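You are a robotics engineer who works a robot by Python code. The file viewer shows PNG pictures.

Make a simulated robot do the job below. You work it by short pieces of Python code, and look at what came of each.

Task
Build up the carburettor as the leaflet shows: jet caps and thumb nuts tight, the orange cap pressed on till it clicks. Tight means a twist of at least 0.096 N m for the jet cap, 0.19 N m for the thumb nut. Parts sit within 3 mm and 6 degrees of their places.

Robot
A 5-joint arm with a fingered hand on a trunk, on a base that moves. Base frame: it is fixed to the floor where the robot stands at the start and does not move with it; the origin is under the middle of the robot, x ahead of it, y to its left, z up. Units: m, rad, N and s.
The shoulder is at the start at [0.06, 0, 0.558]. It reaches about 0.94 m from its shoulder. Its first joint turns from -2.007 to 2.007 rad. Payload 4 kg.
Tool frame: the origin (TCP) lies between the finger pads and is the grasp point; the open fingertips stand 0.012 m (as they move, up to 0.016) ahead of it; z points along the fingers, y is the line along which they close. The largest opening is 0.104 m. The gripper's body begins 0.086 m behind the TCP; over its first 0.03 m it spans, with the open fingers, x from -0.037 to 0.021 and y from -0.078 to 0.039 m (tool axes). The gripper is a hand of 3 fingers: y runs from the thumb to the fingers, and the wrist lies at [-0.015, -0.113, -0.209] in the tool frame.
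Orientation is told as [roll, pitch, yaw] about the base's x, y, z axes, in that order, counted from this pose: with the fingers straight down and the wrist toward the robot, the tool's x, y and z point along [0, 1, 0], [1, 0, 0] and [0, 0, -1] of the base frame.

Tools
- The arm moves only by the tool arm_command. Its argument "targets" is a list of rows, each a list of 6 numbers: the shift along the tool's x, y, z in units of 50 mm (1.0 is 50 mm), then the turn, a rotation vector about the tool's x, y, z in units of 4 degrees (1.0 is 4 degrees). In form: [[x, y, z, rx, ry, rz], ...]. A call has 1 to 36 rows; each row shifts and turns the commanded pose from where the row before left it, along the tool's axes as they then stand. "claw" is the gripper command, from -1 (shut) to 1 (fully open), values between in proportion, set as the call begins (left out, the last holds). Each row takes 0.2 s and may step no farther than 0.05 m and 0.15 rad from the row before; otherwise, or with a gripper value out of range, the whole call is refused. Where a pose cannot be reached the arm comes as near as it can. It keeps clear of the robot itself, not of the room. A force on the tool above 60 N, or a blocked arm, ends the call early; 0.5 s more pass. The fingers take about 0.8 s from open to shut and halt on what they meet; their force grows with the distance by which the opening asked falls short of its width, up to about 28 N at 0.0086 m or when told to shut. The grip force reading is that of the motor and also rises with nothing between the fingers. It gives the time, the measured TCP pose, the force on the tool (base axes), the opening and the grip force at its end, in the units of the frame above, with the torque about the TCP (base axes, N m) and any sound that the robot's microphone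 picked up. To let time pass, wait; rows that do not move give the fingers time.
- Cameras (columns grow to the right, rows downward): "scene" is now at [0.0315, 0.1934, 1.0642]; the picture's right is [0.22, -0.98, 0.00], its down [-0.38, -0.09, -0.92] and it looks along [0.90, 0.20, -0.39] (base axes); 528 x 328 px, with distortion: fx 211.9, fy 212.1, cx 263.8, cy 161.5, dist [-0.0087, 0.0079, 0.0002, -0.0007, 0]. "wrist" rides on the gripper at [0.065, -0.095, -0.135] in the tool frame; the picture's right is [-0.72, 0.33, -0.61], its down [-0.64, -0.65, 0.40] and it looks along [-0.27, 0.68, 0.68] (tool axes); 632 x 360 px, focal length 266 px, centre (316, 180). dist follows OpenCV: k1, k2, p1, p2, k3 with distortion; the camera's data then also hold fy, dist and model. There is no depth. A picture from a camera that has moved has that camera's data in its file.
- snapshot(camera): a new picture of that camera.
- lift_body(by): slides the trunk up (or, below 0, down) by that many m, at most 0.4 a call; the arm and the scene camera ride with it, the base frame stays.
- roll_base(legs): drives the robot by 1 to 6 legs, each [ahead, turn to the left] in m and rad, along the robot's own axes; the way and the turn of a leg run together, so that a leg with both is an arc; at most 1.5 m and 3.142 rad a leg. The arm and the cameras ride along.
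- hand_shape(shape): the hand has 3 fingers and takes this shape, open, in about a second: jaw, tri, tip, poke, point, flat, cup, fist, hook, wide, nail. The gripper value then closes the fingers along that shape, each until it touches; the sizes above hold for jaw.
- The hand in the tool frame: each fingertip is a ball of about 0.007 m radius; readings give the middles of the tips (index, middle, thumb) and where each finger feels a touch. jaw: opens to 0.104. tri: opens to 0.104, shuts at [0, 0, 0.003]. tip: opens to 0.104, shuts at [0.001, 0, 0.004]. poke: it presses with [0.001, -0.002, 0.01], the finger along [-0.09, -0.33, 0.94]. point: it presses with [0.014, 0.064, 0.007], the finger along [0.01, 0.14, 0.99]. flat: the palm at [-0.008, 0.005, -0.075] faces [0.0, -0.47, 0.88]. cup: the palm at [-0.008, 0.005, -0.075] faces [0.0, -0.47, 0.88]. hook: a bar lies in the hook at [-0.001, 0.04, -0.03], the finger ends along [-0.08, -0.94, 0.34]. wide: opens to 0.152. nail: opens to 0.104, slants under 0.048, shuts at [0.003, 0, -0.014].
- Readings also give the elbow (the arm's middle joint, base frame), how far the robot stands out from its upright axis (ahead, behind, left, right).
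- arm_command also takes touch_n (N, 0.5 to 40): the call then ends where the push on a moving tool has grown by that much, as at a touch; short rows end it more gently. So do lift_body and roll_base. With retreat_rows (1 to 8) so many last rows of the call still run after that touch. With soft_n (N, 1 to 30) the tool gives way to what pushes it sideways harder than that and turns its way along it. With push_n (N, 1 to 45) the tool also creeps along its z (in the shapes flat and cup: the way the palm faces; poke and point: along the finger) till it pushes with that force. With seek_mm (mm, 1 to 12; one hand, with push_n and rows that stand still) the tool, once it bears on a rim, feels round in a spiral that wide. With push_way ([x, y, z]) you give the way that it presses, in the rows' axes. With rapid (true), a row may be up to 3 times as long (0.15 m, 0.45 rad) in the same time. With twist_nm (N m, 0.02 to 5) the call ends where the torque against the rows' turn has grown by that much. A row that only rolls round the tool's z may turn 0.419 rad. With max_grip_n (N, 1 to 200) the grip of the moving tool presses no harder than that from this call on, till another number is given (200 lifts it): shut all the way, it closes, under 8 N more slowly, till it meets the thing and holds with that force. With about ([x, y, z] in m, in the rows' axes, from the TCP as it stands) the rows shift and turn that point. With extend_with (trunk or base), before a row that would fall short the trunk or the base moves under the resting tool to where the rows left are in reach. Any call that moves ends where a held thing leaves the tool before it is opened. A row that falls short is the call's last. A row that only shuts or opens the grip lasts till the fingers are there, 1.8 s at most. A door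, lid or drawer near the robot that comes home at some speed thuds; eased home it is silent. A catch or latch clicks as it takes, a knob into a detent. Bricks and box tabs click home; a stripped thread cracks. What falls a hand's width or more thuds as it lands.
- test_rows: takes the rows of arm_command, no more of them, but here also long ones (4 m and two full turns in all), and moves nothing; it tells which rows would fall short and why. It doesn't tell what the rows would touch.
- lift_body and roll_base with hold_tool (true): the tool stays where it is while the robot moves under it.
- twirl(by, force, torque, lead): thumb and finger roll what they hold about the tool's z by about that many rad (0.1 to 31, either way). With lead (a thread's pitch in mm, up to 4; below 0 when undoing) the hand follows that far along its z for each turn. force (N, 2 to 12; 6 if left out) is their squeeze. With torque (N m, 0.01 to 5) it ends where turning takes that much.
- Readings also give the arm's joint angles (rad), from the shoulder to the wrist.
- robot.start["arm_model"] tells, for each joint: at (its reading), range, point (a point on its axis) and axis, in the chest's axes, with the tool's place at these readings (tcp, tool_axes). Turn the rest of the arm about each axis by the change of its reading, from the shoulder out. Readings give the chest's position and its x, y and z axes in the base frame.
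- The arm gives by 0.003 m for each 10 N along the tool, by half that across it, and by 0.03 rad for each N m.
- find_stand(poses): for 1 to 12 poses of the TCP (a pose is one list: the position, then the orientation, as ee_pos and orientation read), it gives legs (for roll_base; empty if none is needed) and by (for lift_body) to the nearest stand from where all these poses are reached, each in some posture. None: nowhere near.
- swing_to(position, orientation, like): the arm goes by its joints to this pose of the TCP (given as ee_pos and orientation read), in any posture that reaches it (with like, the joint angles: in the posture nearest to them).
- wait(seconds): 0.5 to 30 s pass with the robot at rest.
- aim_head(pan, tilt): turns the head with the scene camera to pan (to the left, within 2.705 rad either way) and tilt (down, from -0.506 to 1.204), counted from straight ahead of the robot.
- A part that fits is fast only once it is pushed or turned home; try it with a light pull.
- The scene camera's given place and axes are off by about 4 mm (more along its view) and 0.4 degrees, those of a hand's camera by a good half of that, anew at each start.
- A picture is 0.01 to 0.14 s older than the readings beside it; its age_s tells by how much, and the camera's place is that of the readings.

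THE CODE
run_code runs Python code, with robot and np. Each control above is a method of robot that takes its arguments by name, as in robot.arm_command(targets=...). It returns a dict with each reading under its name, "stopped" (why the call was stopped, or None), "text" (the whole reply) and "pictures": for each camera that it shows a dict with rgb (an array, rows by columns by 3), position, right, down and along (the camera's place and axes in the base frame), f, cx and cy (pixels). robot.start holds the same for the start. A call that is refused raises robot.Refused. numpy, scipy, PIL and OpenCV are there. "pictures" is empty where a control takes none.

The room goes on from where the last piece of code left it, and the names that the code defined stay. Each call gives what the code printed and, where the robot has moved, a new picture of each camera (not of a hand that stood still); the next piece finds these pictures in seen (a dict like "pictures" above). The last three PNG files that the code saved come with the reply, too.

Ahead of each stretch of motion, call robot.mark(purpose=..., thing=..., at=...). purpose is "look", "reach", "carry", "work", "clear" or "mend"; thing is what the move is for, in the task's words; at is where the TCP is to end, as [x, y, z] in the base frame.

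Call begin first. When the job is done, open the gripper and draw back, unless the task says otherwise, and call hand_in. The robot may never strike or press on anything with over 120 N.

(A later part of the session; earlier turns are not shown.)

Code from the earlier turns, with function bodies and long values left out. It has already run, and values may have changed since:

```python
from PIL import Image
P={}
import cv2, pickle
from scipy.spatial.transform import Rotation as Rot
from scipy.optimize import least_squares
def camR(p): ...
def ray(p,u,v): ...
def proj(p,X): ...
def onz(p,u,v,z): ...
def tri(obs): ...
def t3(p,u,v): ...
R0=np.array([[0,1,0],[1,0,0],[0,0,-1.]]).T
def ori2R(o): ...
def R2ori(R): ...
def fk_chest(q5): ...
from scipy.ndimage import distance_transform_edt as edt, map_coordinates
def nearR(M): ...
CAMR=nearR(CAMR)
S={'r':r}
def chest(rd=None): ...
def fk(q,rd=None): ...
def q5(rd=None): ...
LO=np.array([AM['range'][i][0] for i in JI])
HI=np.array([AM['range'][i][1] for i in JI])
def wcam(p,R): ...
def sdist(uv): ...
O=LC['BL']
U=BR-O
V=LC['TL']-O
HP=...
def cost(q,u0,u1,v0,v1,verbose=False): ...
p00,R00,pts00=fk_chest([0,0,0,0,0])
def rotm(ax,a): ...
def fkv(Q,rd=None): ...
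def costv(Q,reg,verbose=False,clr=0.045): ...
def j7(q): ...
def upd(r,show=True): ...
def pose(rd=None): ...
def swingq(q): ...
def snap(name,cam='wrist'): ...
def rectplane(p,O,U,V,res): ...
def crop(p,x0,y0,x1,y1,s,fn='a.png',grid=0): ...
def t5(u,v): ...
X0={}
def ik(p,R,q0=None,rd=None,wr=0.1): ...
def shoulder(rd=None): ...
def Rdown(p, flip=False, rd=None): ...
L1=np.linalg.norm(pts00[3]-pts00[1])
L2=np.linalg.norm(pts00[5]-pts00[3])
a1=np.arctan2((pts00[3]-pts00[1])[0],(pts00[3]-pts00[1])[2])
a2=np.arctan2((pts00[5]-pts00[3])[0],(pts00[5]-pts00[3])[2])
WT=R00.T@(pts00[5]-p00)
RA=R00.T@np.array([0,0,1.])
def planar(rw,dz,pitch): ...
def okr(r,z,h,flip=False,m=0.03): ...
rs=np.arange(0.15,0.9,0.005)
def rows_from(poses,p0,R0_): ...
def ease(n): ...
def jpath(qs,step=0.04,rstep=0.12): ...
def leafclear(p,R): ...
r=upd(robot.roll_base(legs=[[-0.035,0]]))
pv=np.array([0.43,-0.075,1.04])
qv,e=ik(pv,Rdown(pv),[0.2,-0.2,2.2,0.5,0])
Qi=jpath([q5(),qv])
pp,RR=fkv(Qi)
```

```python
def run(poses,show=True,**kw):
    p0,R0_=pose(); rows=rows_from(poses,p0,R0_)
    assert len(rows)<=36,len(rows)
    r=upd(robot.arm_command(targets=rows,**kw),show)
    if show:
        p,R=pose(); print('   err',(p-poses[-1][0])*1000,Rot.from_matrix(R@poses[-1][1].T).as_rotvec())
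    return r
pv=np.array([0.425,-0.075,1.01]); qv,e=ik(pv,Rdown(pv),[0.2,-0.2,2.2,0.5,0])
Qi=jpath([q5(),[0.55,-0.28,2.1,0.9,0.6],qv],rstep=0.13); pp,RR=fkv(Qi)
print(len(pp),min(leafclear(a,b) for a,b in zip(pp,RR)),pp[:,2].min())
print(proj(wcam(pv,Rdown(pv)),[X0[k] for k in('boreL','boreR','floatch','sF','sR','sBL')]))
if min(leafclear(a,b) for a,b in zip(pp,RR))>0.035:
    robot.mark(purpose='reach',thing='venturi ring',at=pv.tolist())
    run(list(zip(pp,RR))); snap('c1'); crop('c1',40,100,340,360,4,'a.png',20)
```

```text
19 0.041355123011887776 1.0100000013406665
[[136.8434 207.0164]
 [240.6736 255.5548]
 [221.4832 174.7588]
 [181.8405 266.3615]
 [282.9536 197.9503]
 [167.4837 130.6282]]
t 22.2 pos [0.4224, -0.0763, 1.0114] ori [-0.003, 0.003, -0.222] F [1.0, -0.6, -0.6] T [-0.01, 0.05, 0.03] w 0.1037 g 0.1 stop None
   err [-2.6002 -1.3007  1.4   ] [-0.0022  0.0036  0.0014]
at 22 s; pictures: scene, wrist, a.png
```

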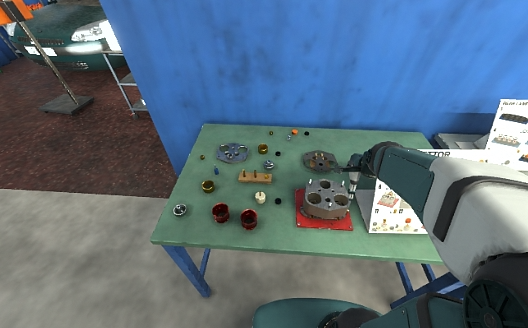

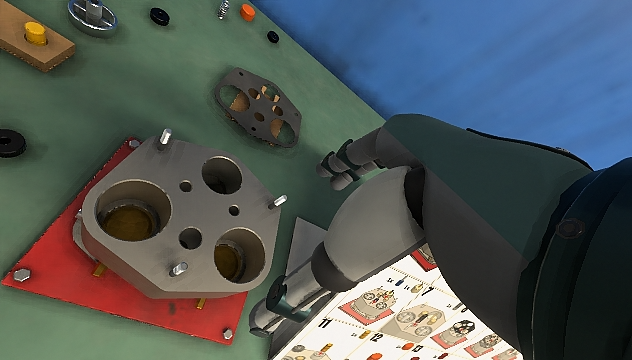

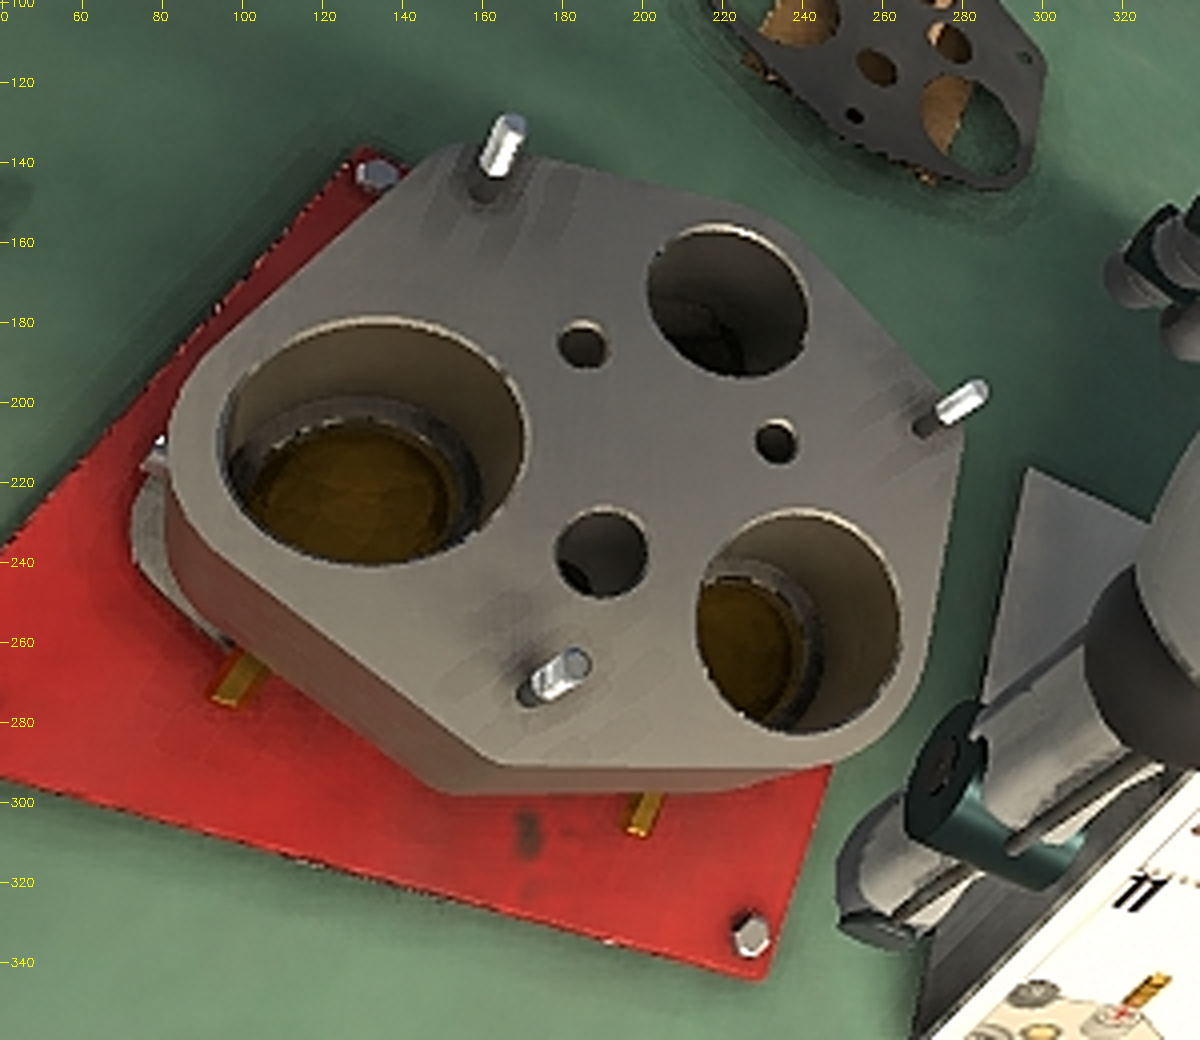

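```python
from scipy.ndimage import gaussian_filter
def circ(c,r,n=72,a0=0,a1=360):
    t=np.radians(np.linspace(a0,a1,n,endpoint=(a1-a0)<360)); return np.array(c)+r*np.stack([np.cos(t),np.sin(t),0*t],1)
def backz(p,uv,z):
    uv=np.atleast_2d(np.array(uv,float))
    if p.get('dist',None) is not None: return np.array([onz(p,u,v,z) for u,v in uv])
    d=np.c_[(uv[:,0]-p['cx'])/p['f'],(uv[:,1]-p['cy'])/p['f'],np.ones(len(uv))]@camR(p).T
    return p['position']+d*((z-p['position'][2])/d[:,2])[:,None]
def edges(p,X,Xout,w=2.5,pol=0,sig=0.6,chan=None):
    img=p['rgb'].astype(float) if chan is None else chan(p['rgb'].astype(float))[...,None]
    img=gaussian_filter(img,(sig,sig,0))
    uv=proj(p,X); tg=np.gradient(uv,axis=0); n=np.c_[tg[:,1],-tg[:,0]]; n/=np.linalg.norm(n,axis=1)[:,None]
    n*=np.sign(np.sum(n*(proj(p,Xout)-uv),1))[:,None]
    s=np.arange(-w-.5,w+.51,0.1); pts=uv[:,None]+n[:,None]*s[None,:,None]
    I=np.stack([map_coordinates(img[...,c],[pts[...,1],pts[...,0]],order=1,mode='nearest') for c in range(img.shape[2])],-1)
    g=I[:,10:]-I[:,:-10]; ss=s[5:-5]
    m=np.linalg.norm(g,axis=2) if pol==0 else pol*g.mean(2)
    k=m.argmax(1); mm=m.max(1); wt=np.clip(m-0.6*mm[:,None],0,None)*(np.abs(ss[None]-ss[k][:,None])<1.2)
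    off=(wt*ss).sum(1)/np.maximum(wt.sum(1),1e-9)
    ok=(k>0)&(k<len(ss)-1)&(mm>6)
    return uv+n*off[:,None],ok
def fitc(p,c,r,fixr=False,w=(4,2,1.5),pol=0,arc=(0,360),chan=None,ret=False):
    if isinstance(p,str): p=P[p]
    c=np.array(c,float)
    for ww in w:
        e,ok=edges(p,circ(c,r,72,*arc),circ(c,r+.002,72,*arc),ww,pol,chan=chan); B=backz(p,e[ok],c[2])[:,:2]
        f=lambda x:(np.linalg.norm(B-x[:2],axis=1)-(r if fixr else x[2]))*1000
        o=least_squares(f,[c[0],c[1],r],loss='soft_l1',f_scale=0.3,x_scale=1e-3); c[:2]=o.x[:2]
        if not fixr: r=o.x[2]
    if ret: return e[ok]
    return c,round(r,5),round(float(np.median(np.abs(f(o.x)))),2),int(ok.sum())
def overlay(p,curves,box=None,s=6,fn='a.png',m=14,grid=10):
    if isinstance(p,str): p=P[p]
    uvs=[proj(p,c) for c in curves]
    if box is None:
        a=np.vstack(uvs); H,W=p['rgb'].shape[:2]; box=(max(0,int(a[:,0].min()-m)),max(0,int(a[:,1].min()-m)),min(W,int(a[:,0].max()+m)),min(H,int(a[:,1].max()+m)))
    s=min(s,1400//(box[2]-box[0]),1100//(box[3]-box[1]))
    im=crop(p,*box,s,None,grid)
    for uv in uvs:
        for u,v in uv: cv2.circle(im,(int(round((u-box[0]+.5)*s-.5)),int(round((v-box[1]+.5)*s-.5))),1,(0,255,255),-1)
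    if fn: Image.fromarray(im).save(fn)
    return im
ZT=0.909
H0={'boreL':((133,210),.0265),'boreR':((239,255),.0265),'float':((221,175),.02),'pump':((190,237.5),.01),'jetL':((185,185.5),.0055),'jetR':((233.5,210),.0055)}
C1={}
for k,(uv,rr) in H0.items():
    C1[k]=fitc('c1',backz(P['c1'],uv,ZT)[0],rr); print(k,C1[k])
overlay('c1',[circ(v[0],v[1],40) for v in C1.values()])
def cpath(wps,step=0.04,Rf=None,rnd=0.03):
    # rounded polyline from the present TCP through the waypoints, tool straight down
    Rf=Rf or Rdown
    W=[pose()[0]]+[np.array(w,float) for w in wps]; pts=[W[0]]
    for i in range(1,len(W)-1):
        a,b,c=W[i-1],W[i],W[i+1]; la,lc=np.linalg.norm(a-b),np.linalg.norm(c-b); d=min(rnd,la/2,lc/2)
        A=b+(a-b)/la*d; C=b+(c-b)/lc*d
        for t in np.linspace(0,1,9): pts.append((1-t)**2*A+2*t*(1-t)*b+t*t*C)
    pts.append(W[-1]); pts=np.array(pts); s=np.r_[0,np.cumsum(np.linalg.norm(np.diff(pts,axis=0),axis=1)+1e-9)]
    n=int(np.ceil(s[-1]/step+1.3)) if s[-1]>0.004 else 1; si=ease(n)*s[-1]
    out=np.stack([np.interp(si,s,pts[:,k]) for k in range(3)],1)
    return [(p,Rf(p)) for p in out]
def go(*wps,step=0.04,Rf=None,rnd=0.03,**kw): return run(cpath(wps,step,Rf,rnd),**kw)
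go([0.48,0.05,1.02],[0.54,0.19,0.97]); snap('v1')
robot.mark(purpose='reach',thing='venturi ring',at=[0.5215,0.4344,0.835])
go([0.52,0.425,0.92],claw=0.5); snap('v2')
Image.fromarray(np.vstack([crop('v1',0,0,440,360,2,None,20),crop('v2',0,0,440,360,2,None,20)])).save('b.png')
```

```text
boreL (array([0.431 , 0.0203, 0.909 ]), np.float64(0.02489), 0.15, 72)
boreR (array([ 0.4296, -0.073 ,  0.909 ]), np.float64(0.02497), 0.15, 72)
float (array([ 0.4964, -0.0273,  0.909 ]), np.float64(0.02036), 0.17, 72)
pump (array([ 0.4264, -0.0263,  0.909 ]), np.float64(0.00922), 0.13, 72)
jetL (array([ 0.4673, -0.0027,  0.909 ]), np.float64(0.00507), 0.12, 72)
jetR (array([ 0.4667, -0.0513,  0.909 ]), np.float64(0.00516), 0.11, 72)
t 24.5 pos [0.5418, 0.1911, 0.9727] ori [-0.002, -0.006, 0.328] F [-0.4, -0.3, 0.8] T [-0.03, 0.02, 0.03] w 0.1037 g 0.1 stop None
   err [1.8 1.1 2.7] [ 0.     -0.0063  0.0011]
t 26.6 pos [0.5217, 0.4245, 0.9197] ori [0.001, -0.001, 0.682] F [-0.1, -0.6, -0.2] T [-0.01, 0.05, 0.02] w 0.0783 g 0.1 stop None
   err [ 1.7 -0.5 -0.3] [ 0.0014 -0.0001 -0.0058]
at 27 s; pictures: scene, wrist, a.png, b.png
```

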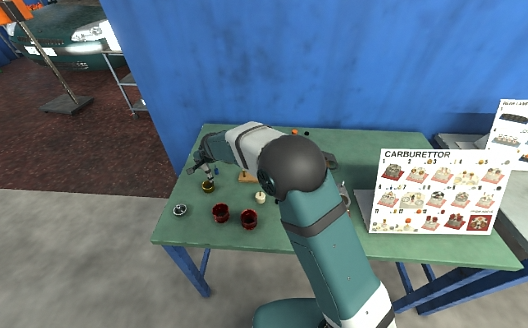

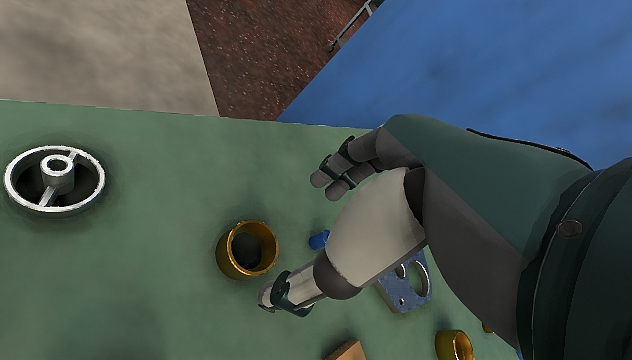

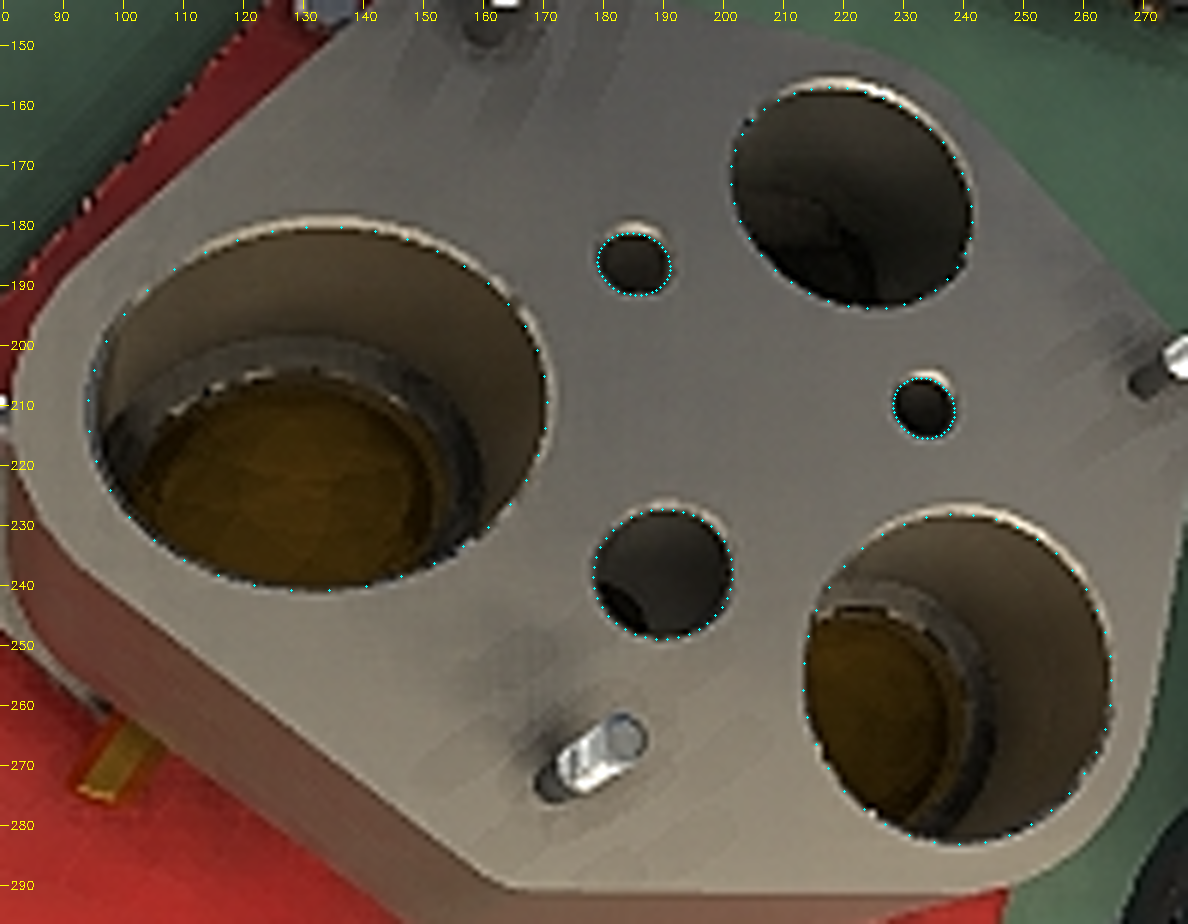

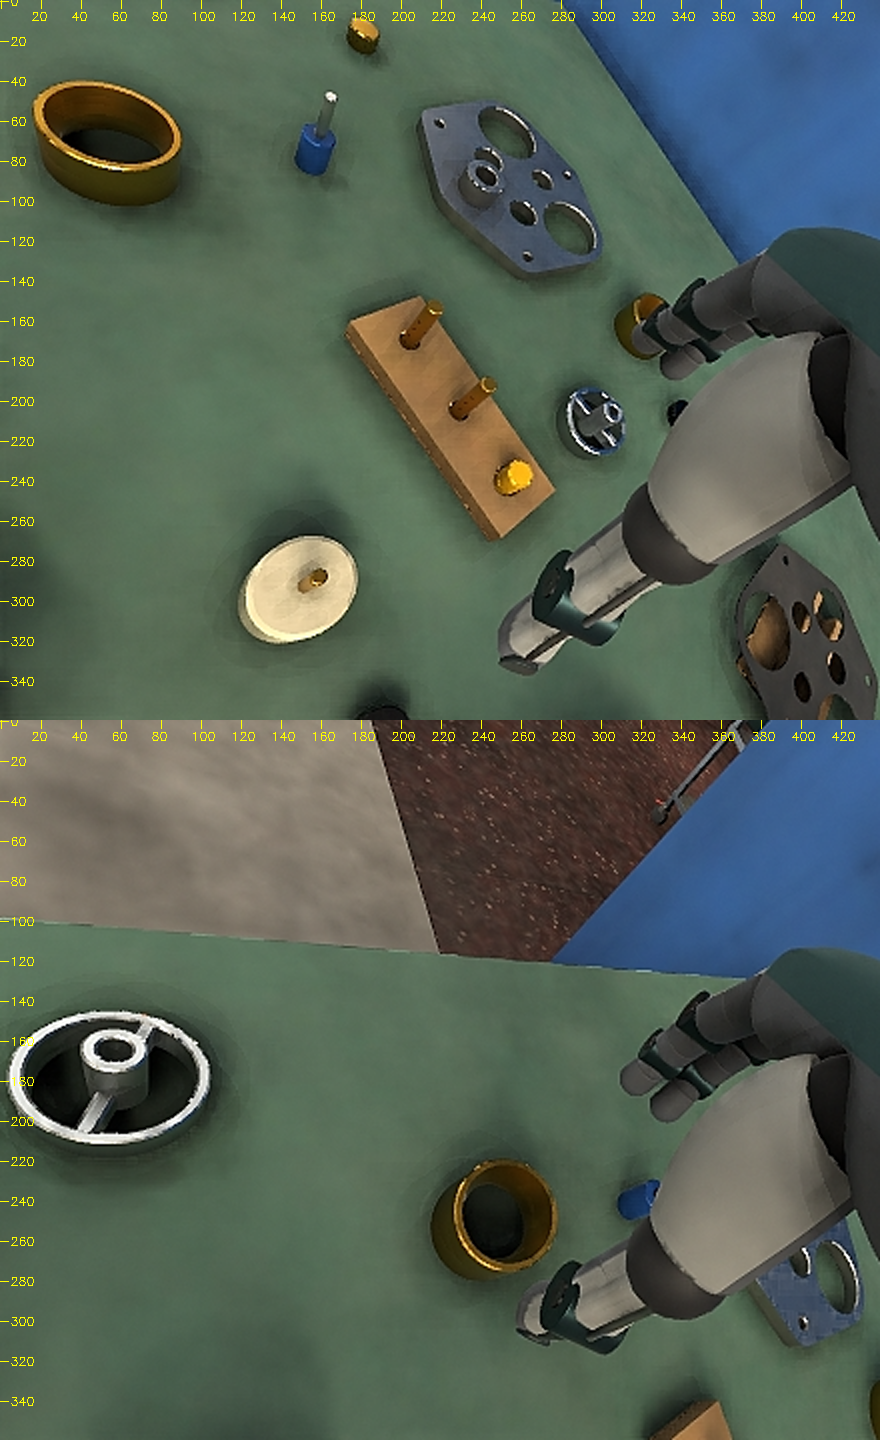

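```python
def viewaz(p,c):
    d=p['position'][:2]-np.array(c[:2]); return np.degrees(np.arctan2(d[1],d[0])),np.linalg.norm(d)
def arc(c,r,z,a0,a1,n=24,sgn=1):
    cc=[c[0],c[1],z]; return circ(cc,r,n,a0,a1),circ(cc,r+sgn*.001,n,a0,a1)
def side(c,r,z0,z1,a,n=8):
    u=np.array([np.cos(np.radians(a)),np.sin(np.radians(a)),0]); Z=np.linspace(z0,z1,n+2)[1:-1]
    X=np.c_[np.tile(c[:2],(n,1)),Z]; return X+r*u,X+(r+.001)*u
def cyl(p,c,r,z0,z1,parts='tbs'):
    az,d=viewaz(p,c); h=np.degrees(np.arccos(min(r/d,1))); out=[]
    if 't' in parts: out.append(arc(c,r,z1,az+h,az+360-h))
    if 'n' in parts: out.append(arc(c,r,z1,az-h,az+h))
    if 'b' in parts: out.append(arc(c,r,z0,az-h,az+h))
    if 's' in parts or 'l' in parts: out.append(side(c,r,z0,z1,az-h))
    if 's' in parts or 'r' in parts: out.append(side(c,r,z0,z1,az+h))
    return out
green=lambda I:(I[...,1]-0.6*I[...,0]-0.4*I[...,2])*2
def fitm(views,fn,x0,free=None,w=(4,2.5,1.5),pol=0,chan=None,masks={},show='a.png',s=7,fs=0.4):
    x=np.array(x0,float); free=list(range(len(x))) if free is None else free
    for ww in w:
        D=[]
        for nm in views:
            p=P[nm]; d=[]
            for X,Xo in fn(p,x):
                e,ok=edges(p,X,Xo,ww,pol,chan=chan); uv=proj(p,X); tg=np.gradient(uv,axis=0); n=np.c_[tg[:,1],-tg[:,0]]; n/=np.linalg.norm(n,axis=1)[:,None]
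                ok&=(uv[:,0]>2)&(uv[:,1]>2)&(uv[:,0]<p['rgb'].shape[1]-3)&(uv[:,1]<p['rgb'].shape[0]-3)
                if nm in masks: ok&=np.array([cv2.pointPolygonTest(np.array(masks[nm],np.float32),(float(a),float(b)),False)<0 for a,b in uv])
                d.append((e,n,ok))
            D.append(d)
        def f(y):
            xx=x.copy(); xx[free]=y
            return np.concatenate([np.sum((proj(P[nm],X)-e)*n,1)[ok] for nm,d in zip(views,D) for (X,_),(e,n,ok) in zip(fn(P[nm],xx),d)])
        o=least_squares(f,x[free],loss='cauchy',f_scale=fs,x_scale=1e-3); x[free]=o.x
    res=f(o.x); print('fit',x,'med',np.median(np.abs(res)).round(2),'n',len(res))
    if show:
        ims=[overlay(nm,[X for X,_ in fn(P[nm],x)],s=s,fn=None) for nm in views]; Hh=max(i.shape[0] for i in ims)
        Image.fromarray(np.hstack([np.pad(i,((0,Hh-i.shape[0]),(0,4),(0,0))) for i in ims])).save(show)
    return x
X,e=tri([(P['v1'],53,62),(P['v2'],251,247)]);print(X,e)
xr=fitm(['v1','v2'],lambda p,x:cyl(p,x[:2],x[2],x[3],x[4]),[X[0],X[1],0.024,X[2]-0.028,X[2]],chan=green,pol=1)
```

```text
[0.522  0.4351 0.845 ] [[-0.7, 0.4], [0.7, -0.4]]
code19:10: RuntimeWarning: invalid value encountered in arccos
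  az,d=viewaz(p,c); h=np.degrees(np.arccos(min(r/d,1))); out=[]
fit [ 0.5242  0.4351  0.0242 -8.9477  0.8446] med 0.23 n 32
at 27 s; pictures: a.png
```

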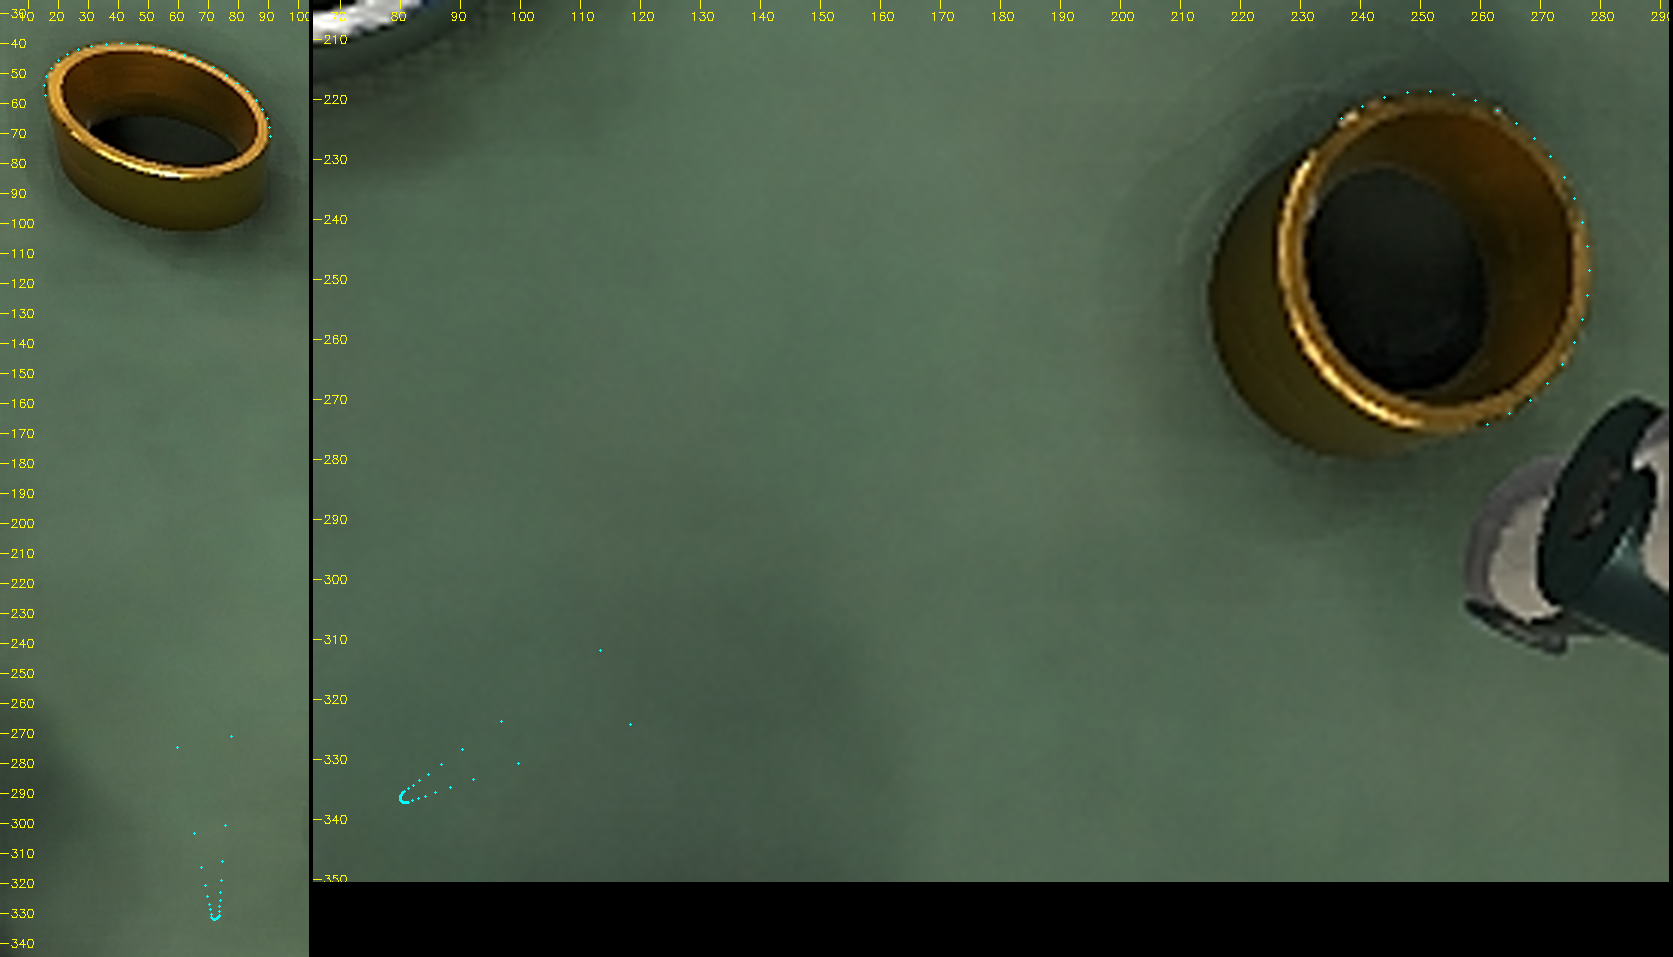

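```python
def fitm(views,fn,x0,free=None,w=(4,2.5,1.5),pol=0,chan=None,masks={},show='a.png',s=7,fs=0.4,quiet=False):
    x=np.array(x0,float); free=list(range(len(x))) if free is None else free
    for ww in w:
        D=[]
        for nm in views:
            p=P[nm]; d=[]
            for X,Xo in fn(p,x):
                e,ok=edges(p,X,Xo,ww,pol,chan=chan); uv=proj(p,X); tg=np.gradient(uv,axis=0); n=np.c_[tg[:,1],-tg[:,0]]; n/=np.linalg.norm(n,axis=1)[:,None]
                ok&=(uv[:,0]>2)&(uv[:,1]>2)&(uv[:,0]<p['rgb'].shape[1]-3)&(uv[:,1]<p['rgb'].shape[0]-3)
                if nm in masks: ok&=np.array([cv2.pointPolygonTest(np.array(masks[nm],np.float32),(float(a),float(b)),False)<0 for a,b in uv])
                d.append((e,n,ok))
            D.append(d)
        def f(y):
            xx=x.copy(); xx[free]+=y*1e-3
            return np.concatenate([np.sum((proj(P[nm],X)-e)*n,1)[ok] for nm,d in zip(views,D) for (X,_),(e,n,ok) in zip(fn(P[nm],xx),d)]+[y*0.03])
        o=least_squares(f,np.zeros(len(free)),loss='soft_l1' if ww>2 else 'cauchy',f_scale=fs); res=f(o.x); x[free]+=o.x*1e-3
    if not quiet: print('fit',np.round(x*1000,1),'med',np.median(np.abs(res)).round(2),'n',len(res))
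    if show:
        ims=[overlay(nm,[X for X,_ in fn(P[nm],x)],s=s,fn=None) for nm in views]; Hh=max(i.shape[0] for i in ims)
        Image.fromarray(np.hstack([np.pad(i,((0,Hh-i.shape[0]),(0,4),(0,0))) for i in ims])).save(show)
    return x
xr=fitm(['v1','v2'],lambda p,x:cyl(p,x[:2],x[2],x[3],x[4],'tnbs'),[0.524,0.435,0.024,0.815,0.845])
print(S['r']['fingertips'])
```

```text
fit [523.5 434.8  23.  817.5 843.9] med 0.28 n 158
[[0.0058, 0.0461, 0.0041], [-0.0108, 0.0465, 0.0039], [-0.0003, -0.0478, 0.0026]]
at 27 s; pictures: a.png
```

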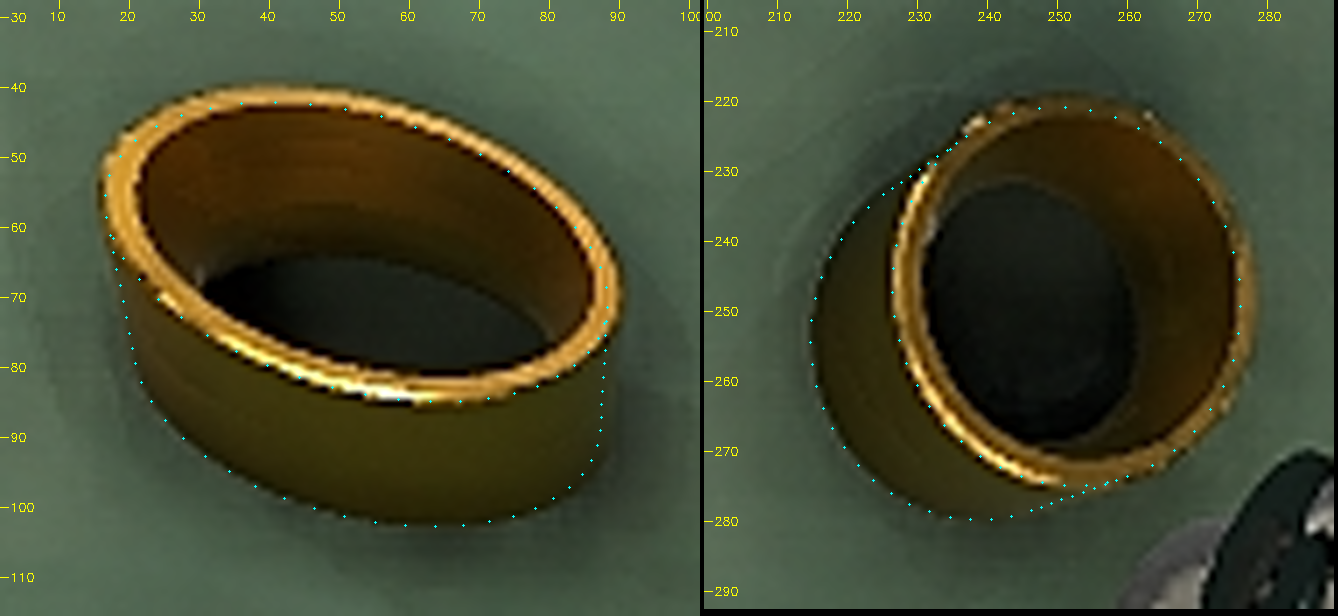

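```python
brass=lambda I:(I[...,2]-0.33*I[...,0])*1.5
xr=fitm(['v1','v2'],lambda p,x:cyl(p,x[:2],x[2],x[3],x[4],'tbs'),xr,chan=brass,pol=1)
def tcp_for(c,off,Rf=Rdown):
    # TCP place that puts the tool-frame point off at c
    p=np.array(c,float)
    for i in range(3): p=np.array(c)-Rf(p)@np.array(off)
    return p
def still(n=3,**kw): return upd(robot.arm_command(targets=[[0]*6]*n,**kw))
def info(): 
    print('\n'.join(l for l in S['r']['text'].split('\n') if not l.startswith(('chest','head','stands','elbow','trunk','robot x','time','ee_pos','orientation','force','wrist_t','gripper_w','grip_f','joint'))))
g=tcp_for([xr[0],xr[1],xr[4]-0.007],[-0.0017,-0.0005,0.0035]); print(g)
robot.mark(purpose='reach',thing='venturi ring',at=g.tolist())
go(g+[0,0,0.035],g,step=0.025); snap('rA0')
crop('rA0',220,150,400,330,5,'b.png',10)
```

```text
fit [524.3 435.   23.9 818.  846.3] med 0.19 n 126
[0.5236 0.4366 0.8428]
t 28.0 pos [0.522, 0.4378, 0.8411] ori [0.003, -0.002, 0.695] F [-0.6, -0.6, -0.8] T [0.04, 0.0, 0.0] w 0.0783 g 0.0 stop None
   err [-1.6176  1.1676 -1.6593] [ 0.0036  0.0004 -0.0029]
at 28 s; pictures: scene, wrist, a.png, b.png
```

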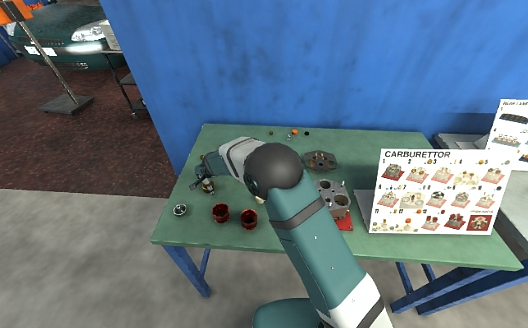

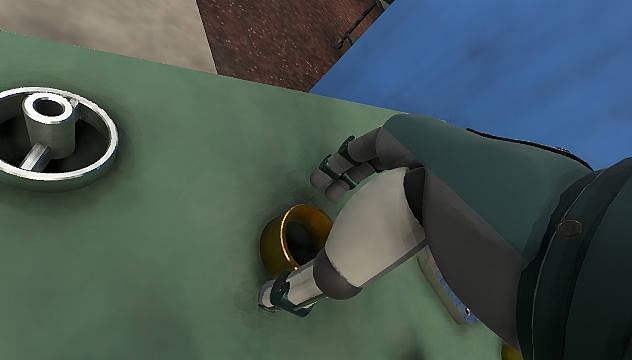

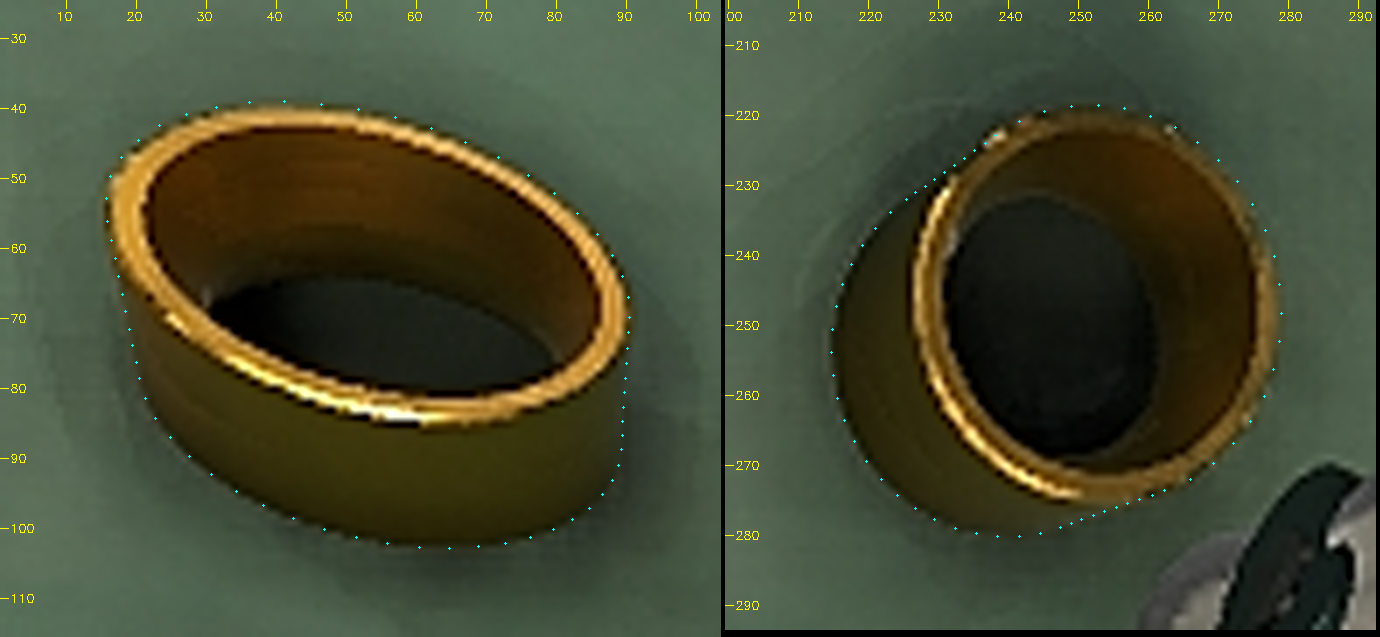

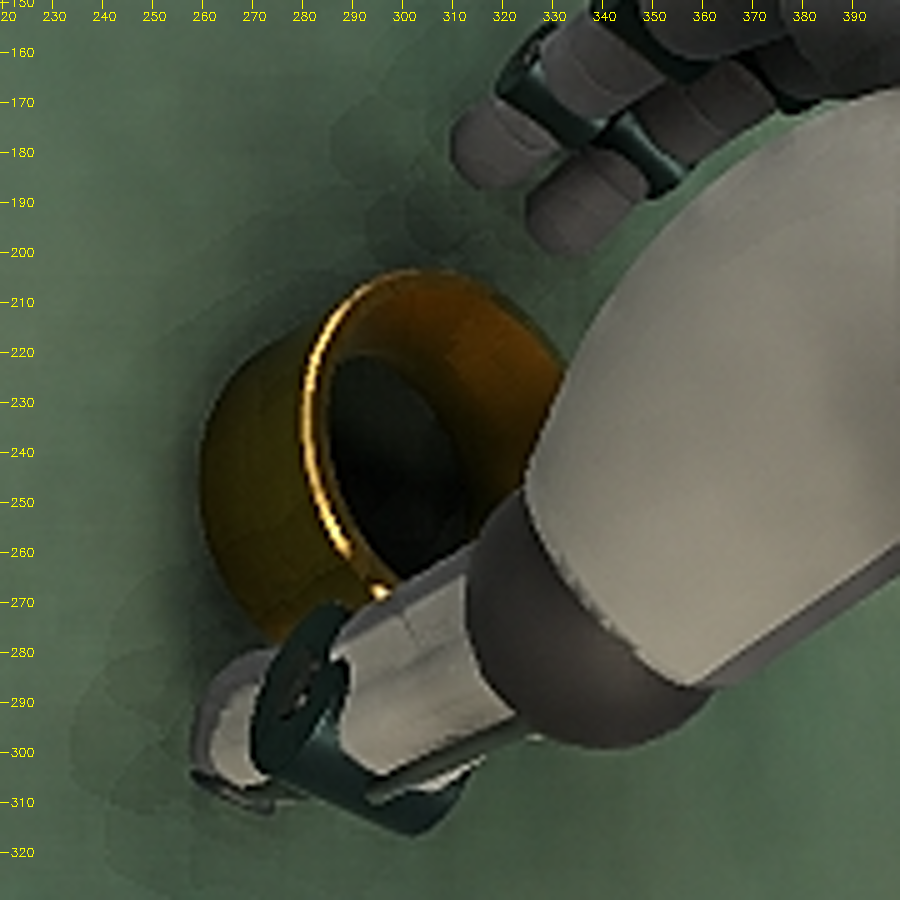

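```python
p=P['rA0']; tp,tR=pose()
ft=tp+np.array(S['r']['fingertips'])@tR.T
print(proj(p,ft), 266*0.007/((ft-p['position'])@p['along']))
print(tR.T@(p['position']-tp), (tR.T@camR(p)).T)
M0=[(255,285),(272,277),(290,268),(312,256),(322,244),(332,218),(400,160),(420,360),(250,360)]
x2=fitm(['rA0'],lambda p,x:cyl(p,x[:2],x[2],x[3],x[4],'tbs'),xr,free=[0,1],chan=brass,pol=1,masks={'rA0':M0},show=None)
x3=fitm(['v1','v2','rA0'],lambda p,x:cyl(p,x[:2],x[2],x[3],x[4],'tbs'),xr,chan=brass,pol=1,masks={'rA0':M0},show=None)
print(tR.T@(np.r_[x2[:2],x2[4]]-tp))
def sph(p,c,r,n=40):
    d=c-p['position']; d/=np.linalg.norm(d); a=np.cross(d,[0,0,1.]); a/=np.linalg.norm(a); b=np.cross(d,a); t=np.linspace(0,2*np.pi,n,endpoint=False)
    return c+r*(np.cos(t)[:,None]*a+np.sin(t)[:,None]*b)
overlay('rA0',[sph(p,c,0.007) for c in ft]+[X for X,_ in cyl(p,x2[:2],*x2[2:],'tnbs')],s=7)
```

```text
[[316.8388 183.1094]
 [332.1993 196.0282]
 [269.8961 304.9215]] [ 9.0232  8.8265 13.0315]
[ 0.0633 -0.0934 -0.1367] [[-0.7192  0.3271 -0.613 ]
 [-0.6408 -0.6535  0.403 ]
 [-0.2688  0.6826  0.6797]]
fit [523.9 432.5  23.9 818.  846.3] med 0.26 n 34
fit [524.2 434.9  23.9 818.2 845.5] med 0.25 n 138
[-0.0052 -0.0019 -0.0052]
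at 28 s; pictures: a.png
```

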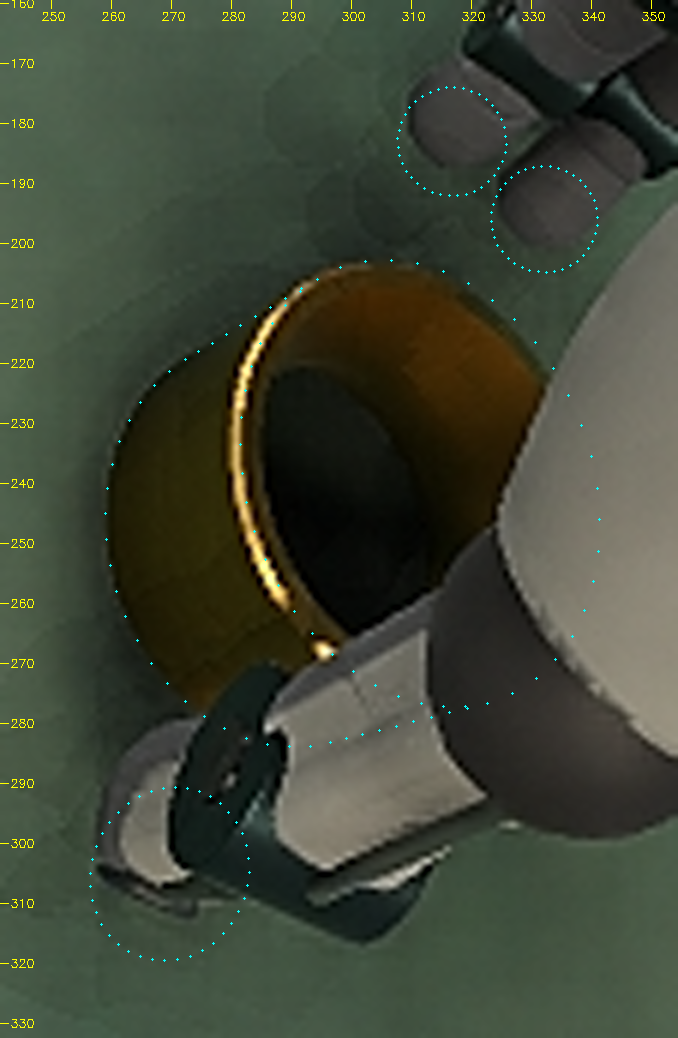

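```python
for k,p in P.items():
    if 'rd' in p and p['f']>250:
        tp,tR=pose(p['rd']); pf,Rf,_=fk(q5(p['rd']),p['rd'])
        print(k,'cam in tool',tR.T@(p['position']-tp)*1000,'rot',Rot.from_matrix(tR.T@nearR(camR(p))@CAMR.T).as_rotvec()*1000,'| fk-ee',(pf-tp)*1000,'cam in fk',Rf.T@(p['position']-pf)*1000)
for i in range(2):
    r=robot.snapshot(camera='wrist'); print({k:v for k,v in r.items() if k!='pictures'}, r['pictures']['wrist']['position'])
print(seen['wrist']['position'],P['rA0']['position'])
```

```text
L1 cam in tool [  64.5146  -95.219  -134.393 ] rot [ 2.7804  0.7336 -1.8304] | fk-ee [-0.8333 -1.0047  1.788 ] cam in fk [  64.2065  -95.2428 -132.2051]
L2 cam in tool [  63.6759  -93.718  -135.4635] rot [ 0.3304  4.6942 -1.4833] | fk-ee [-2.5073 -0.9956  0.7173] cam in fk [  63.8136  -95.1187 -133.2103]
L3 cam in tool [  63.3256  -95.7625 -134.2975] rot [ 1.1072  0.7765 -1.6   ] | fk-ee [-1.0113 -0.1992  0.3145] cam in fk [  63.162   -96.3017 -133.6058]
c1 cam in tool [  65.434   -94.3079 -135.6146] rot [ 0.4421  2.5351 -1.2286] | fk-ee [2.5028 0.4153 0.8625] cam in fk [  64.5757  -96.4599 -134.8365]
v1 cam in tool [  64.844   -95.8633 -136.0076] rot [2.066  3.1802 1.9225] | fk-ee [ 0.8399 -0.7224 -0.5474] cam in fk [  65.8596  -96.6311 -136.3826]
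v2 cam in tool [  65.4399  -93.3005 -135.228 ] rot [ 1.1211  2.4966 -3.4492] | fk-ee [ 1.488   1.6375 -0.185 ] cam in fk [  65.3615  -95.0304 -135.6143]
rA0 cam in tool [  63.2754  -93.3945 -136.6979] rot [ 3.1607  2.129  -1.5448] | fk-ee [ 2.4687 -0.2688  0.4227] cam in fk [  64.9492  -95.5005 -136.06  ]
{'stopped': None, 'text': 'taken', 'taken': ''} [0.4098 0.4261 0.9778]
{'stopped': None, 'text': 'taken', 'taken': ''} [0.4098 0.4261 0.9778]
[0.4098 0.4261 0.9778] [0.4098 0.4261 0.9778]
at 28 s; pictures: none, as the robot has not moved
```

```python
CAMp=np.array([0.0645,-0.0946,-0.1352])
def nudge(d,n=1,tail=0,**kw):
    # small base-frame shift, keeping the yaw the arm can have
    p,R=pose(); d=np.array(d,float); A=Rdown(p); B=Rdown(p+d)
    w=Rot.from_matrix(A.T@B).as_rotvec()/n
    rows=[np.r_[Rdown(p+d*i/n).T@d/n/0.05,w/np.radians(4)].tolist() for i in range(n)]+[[0]*6]*tail
    return upd(robot.arm_command(targets=rows,**kw))
tp,tR=pose()
nudge(tR@np.array([-0.004,-0.003,-0.001])); print(tR.T@(pose()[0]-tp)); snap('rA1')
robot.mark(purpose='reach',thing='venturi ring',at=S['r']['ee_pos'])
still(1,claw=-1,max_grip_n=12); info(); snap('rA2')
Image.fromarray(np.hstack([crop(k,240,160,380,330,5,None,10) for k in('rA1','rA2')])).save('a.png')
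```

```text
t 28.5 pos [0.5231, 0.4329, 0.8427] ori [0.001, -0.002, 0.692] F [0.0, -0.3, -0.2] T [0.06, 0.03, -0.02] w 0.0783 g 0.1 stop None
[-0.0045 -0.0023 -0.0016]
t 30.8 pos [0.5233, 0.4334, 0.8425] ori [0.001, -0.001, 0.692] F [-1.0, 1.1, 0.6] T [0.03, 0.01, -0.04] w 0.0405 g 11.8 stop None
mean force: [-0.14, 0.11, 0.0]
shape: jaw
fingertips: [[0.0062, 0.0247, 0.004], [-0.0106, 0.0249, 0.0034], [-0.0003, -0.0304, 0.0029]]
touch: [[0.0045, 0.0197, 0.0044], [-0.0102, 0.0194, 0.0047], [-0.001, -0.0251, 0.0035]]
at 31 s; pictures: scene, wrist, a.png
```

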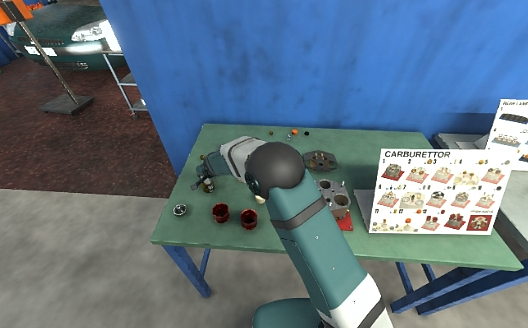

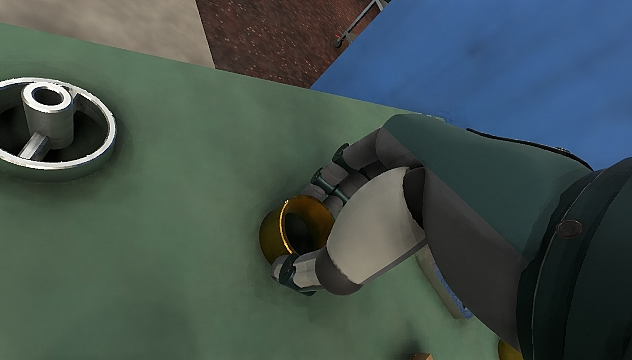

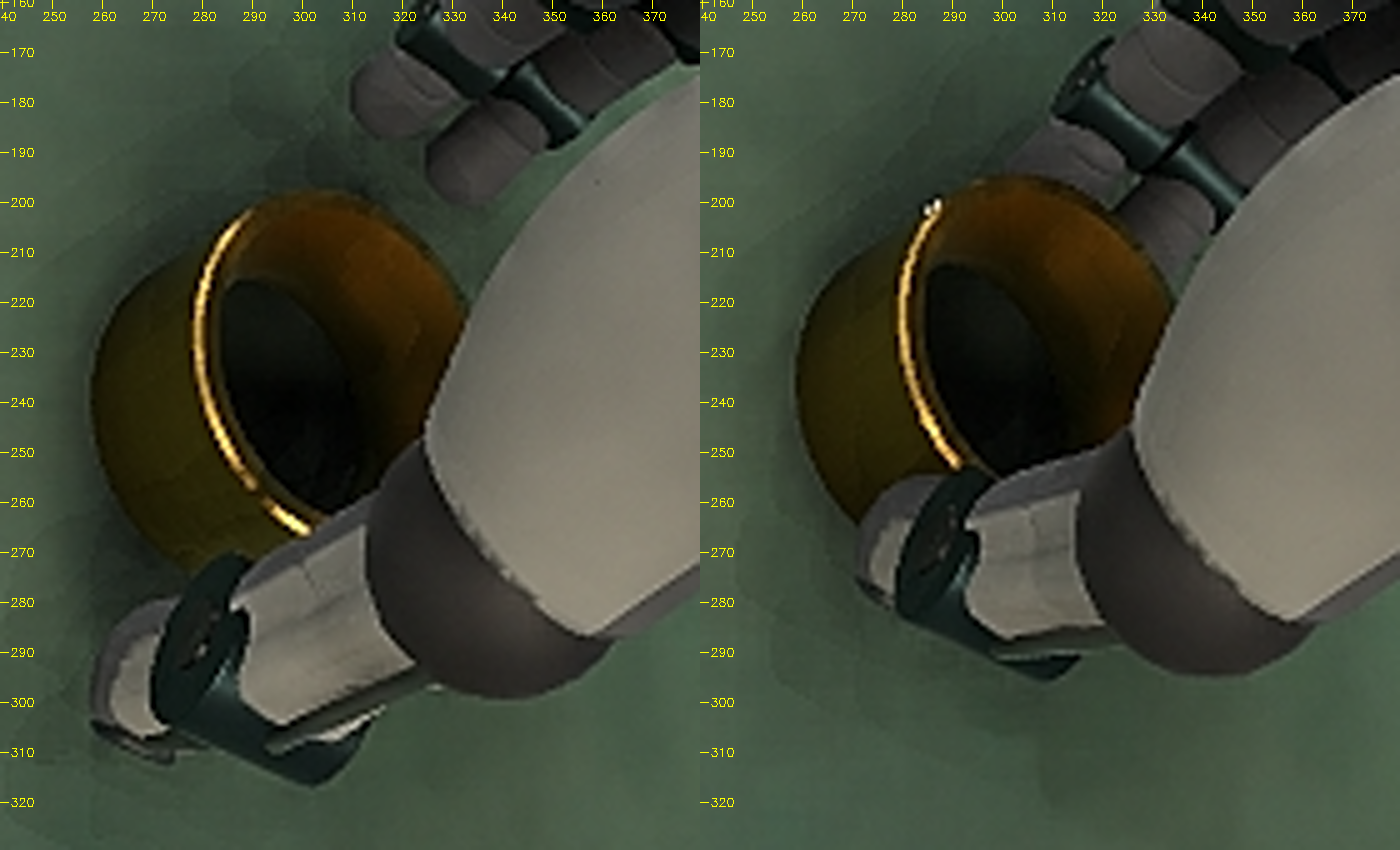

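```python
CAMR=nearR(Rot.from_rotvec([0.0016,0.0024,-0.0013]).as_matrix()@CAMR)
def Hview(nm):
    # the picture with the camera set in the hand's level frame (x ahead, y left, z up, origin TCP)
    P[nm+'H']=dict(wcam(np.zeros(3),R0),rgb=P[nm]['rgb']); return nm+'H'
MH=[(268,265),(278,252),(293,251),(312,247),(322,242),(332,216),(400,160),(420,360),(250,360)]
xh=fitm([Hview('rA2')],lambda p,x:cyl(p,x[:2],x[2],x[3],x[4],'tbs'),[0.0,0.0,0.0237,-0.0245,0.0038],free=[0,1],chan=brass,pol=1,masks={'rA2H':MH})
xh2=fitm([Hview('rA2')],lambda p,x:cyl(p,x[:2],x[2],x[2+1],x[4],'tbs'),xh,free=[0,1,3,4],chan=brass,pol=1,masks={'rA2H':MH},show=None)
bL=C1['boreL'][0]
t=tcp_for([bL[0],bL[1],0.909+0.0245+0.03],[xh[1],xh[0],0])
robot.mark(purpose='carry',thing='venturi ring',at=[t[0],t[1],0.925])
p0=pose()[0]
go(p0+[0,0,0.11],[0.49,0.25,0.985],t+[0,0.04,0.02],t,rnd=0.05); info(); snap('rA3')
crop('rA3',160,130,380,340,5,'b.png',10)
```

```text
fit [  2.4  -0.   23.7 -24.5   3.8] med 0.21 n 34
fit [  2.9  -0.   23.7 -24.9   2.2] med 0.09 n 38
t 34.3 pos [0.43, 0.0203, 0.9657] ori [-0.003, 0.002, 0.016] F [-0.9, -0.2, -1.4] T [-0.01, -0.01, -0.01] w 0.0397 g 12.3 stop None
   err [ 1.3868 -0.0291  2.2   ] [-0.003   0.002   0.0034]
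shape: jaw
fingertips: [[0.0067, 0.0237, 0.0039], [-0.0106, 0.0249, 0.0034], [-0.0003, -0.0304, 0.0029]]
touch: [[0.0044, 0.0204, 0.004], [-0.0094, 0.02, 0.0036], [-0.0016, -0.0262, 0.0022]]
at 34 s; pictures: scene, wrist, a.png, b.png
```

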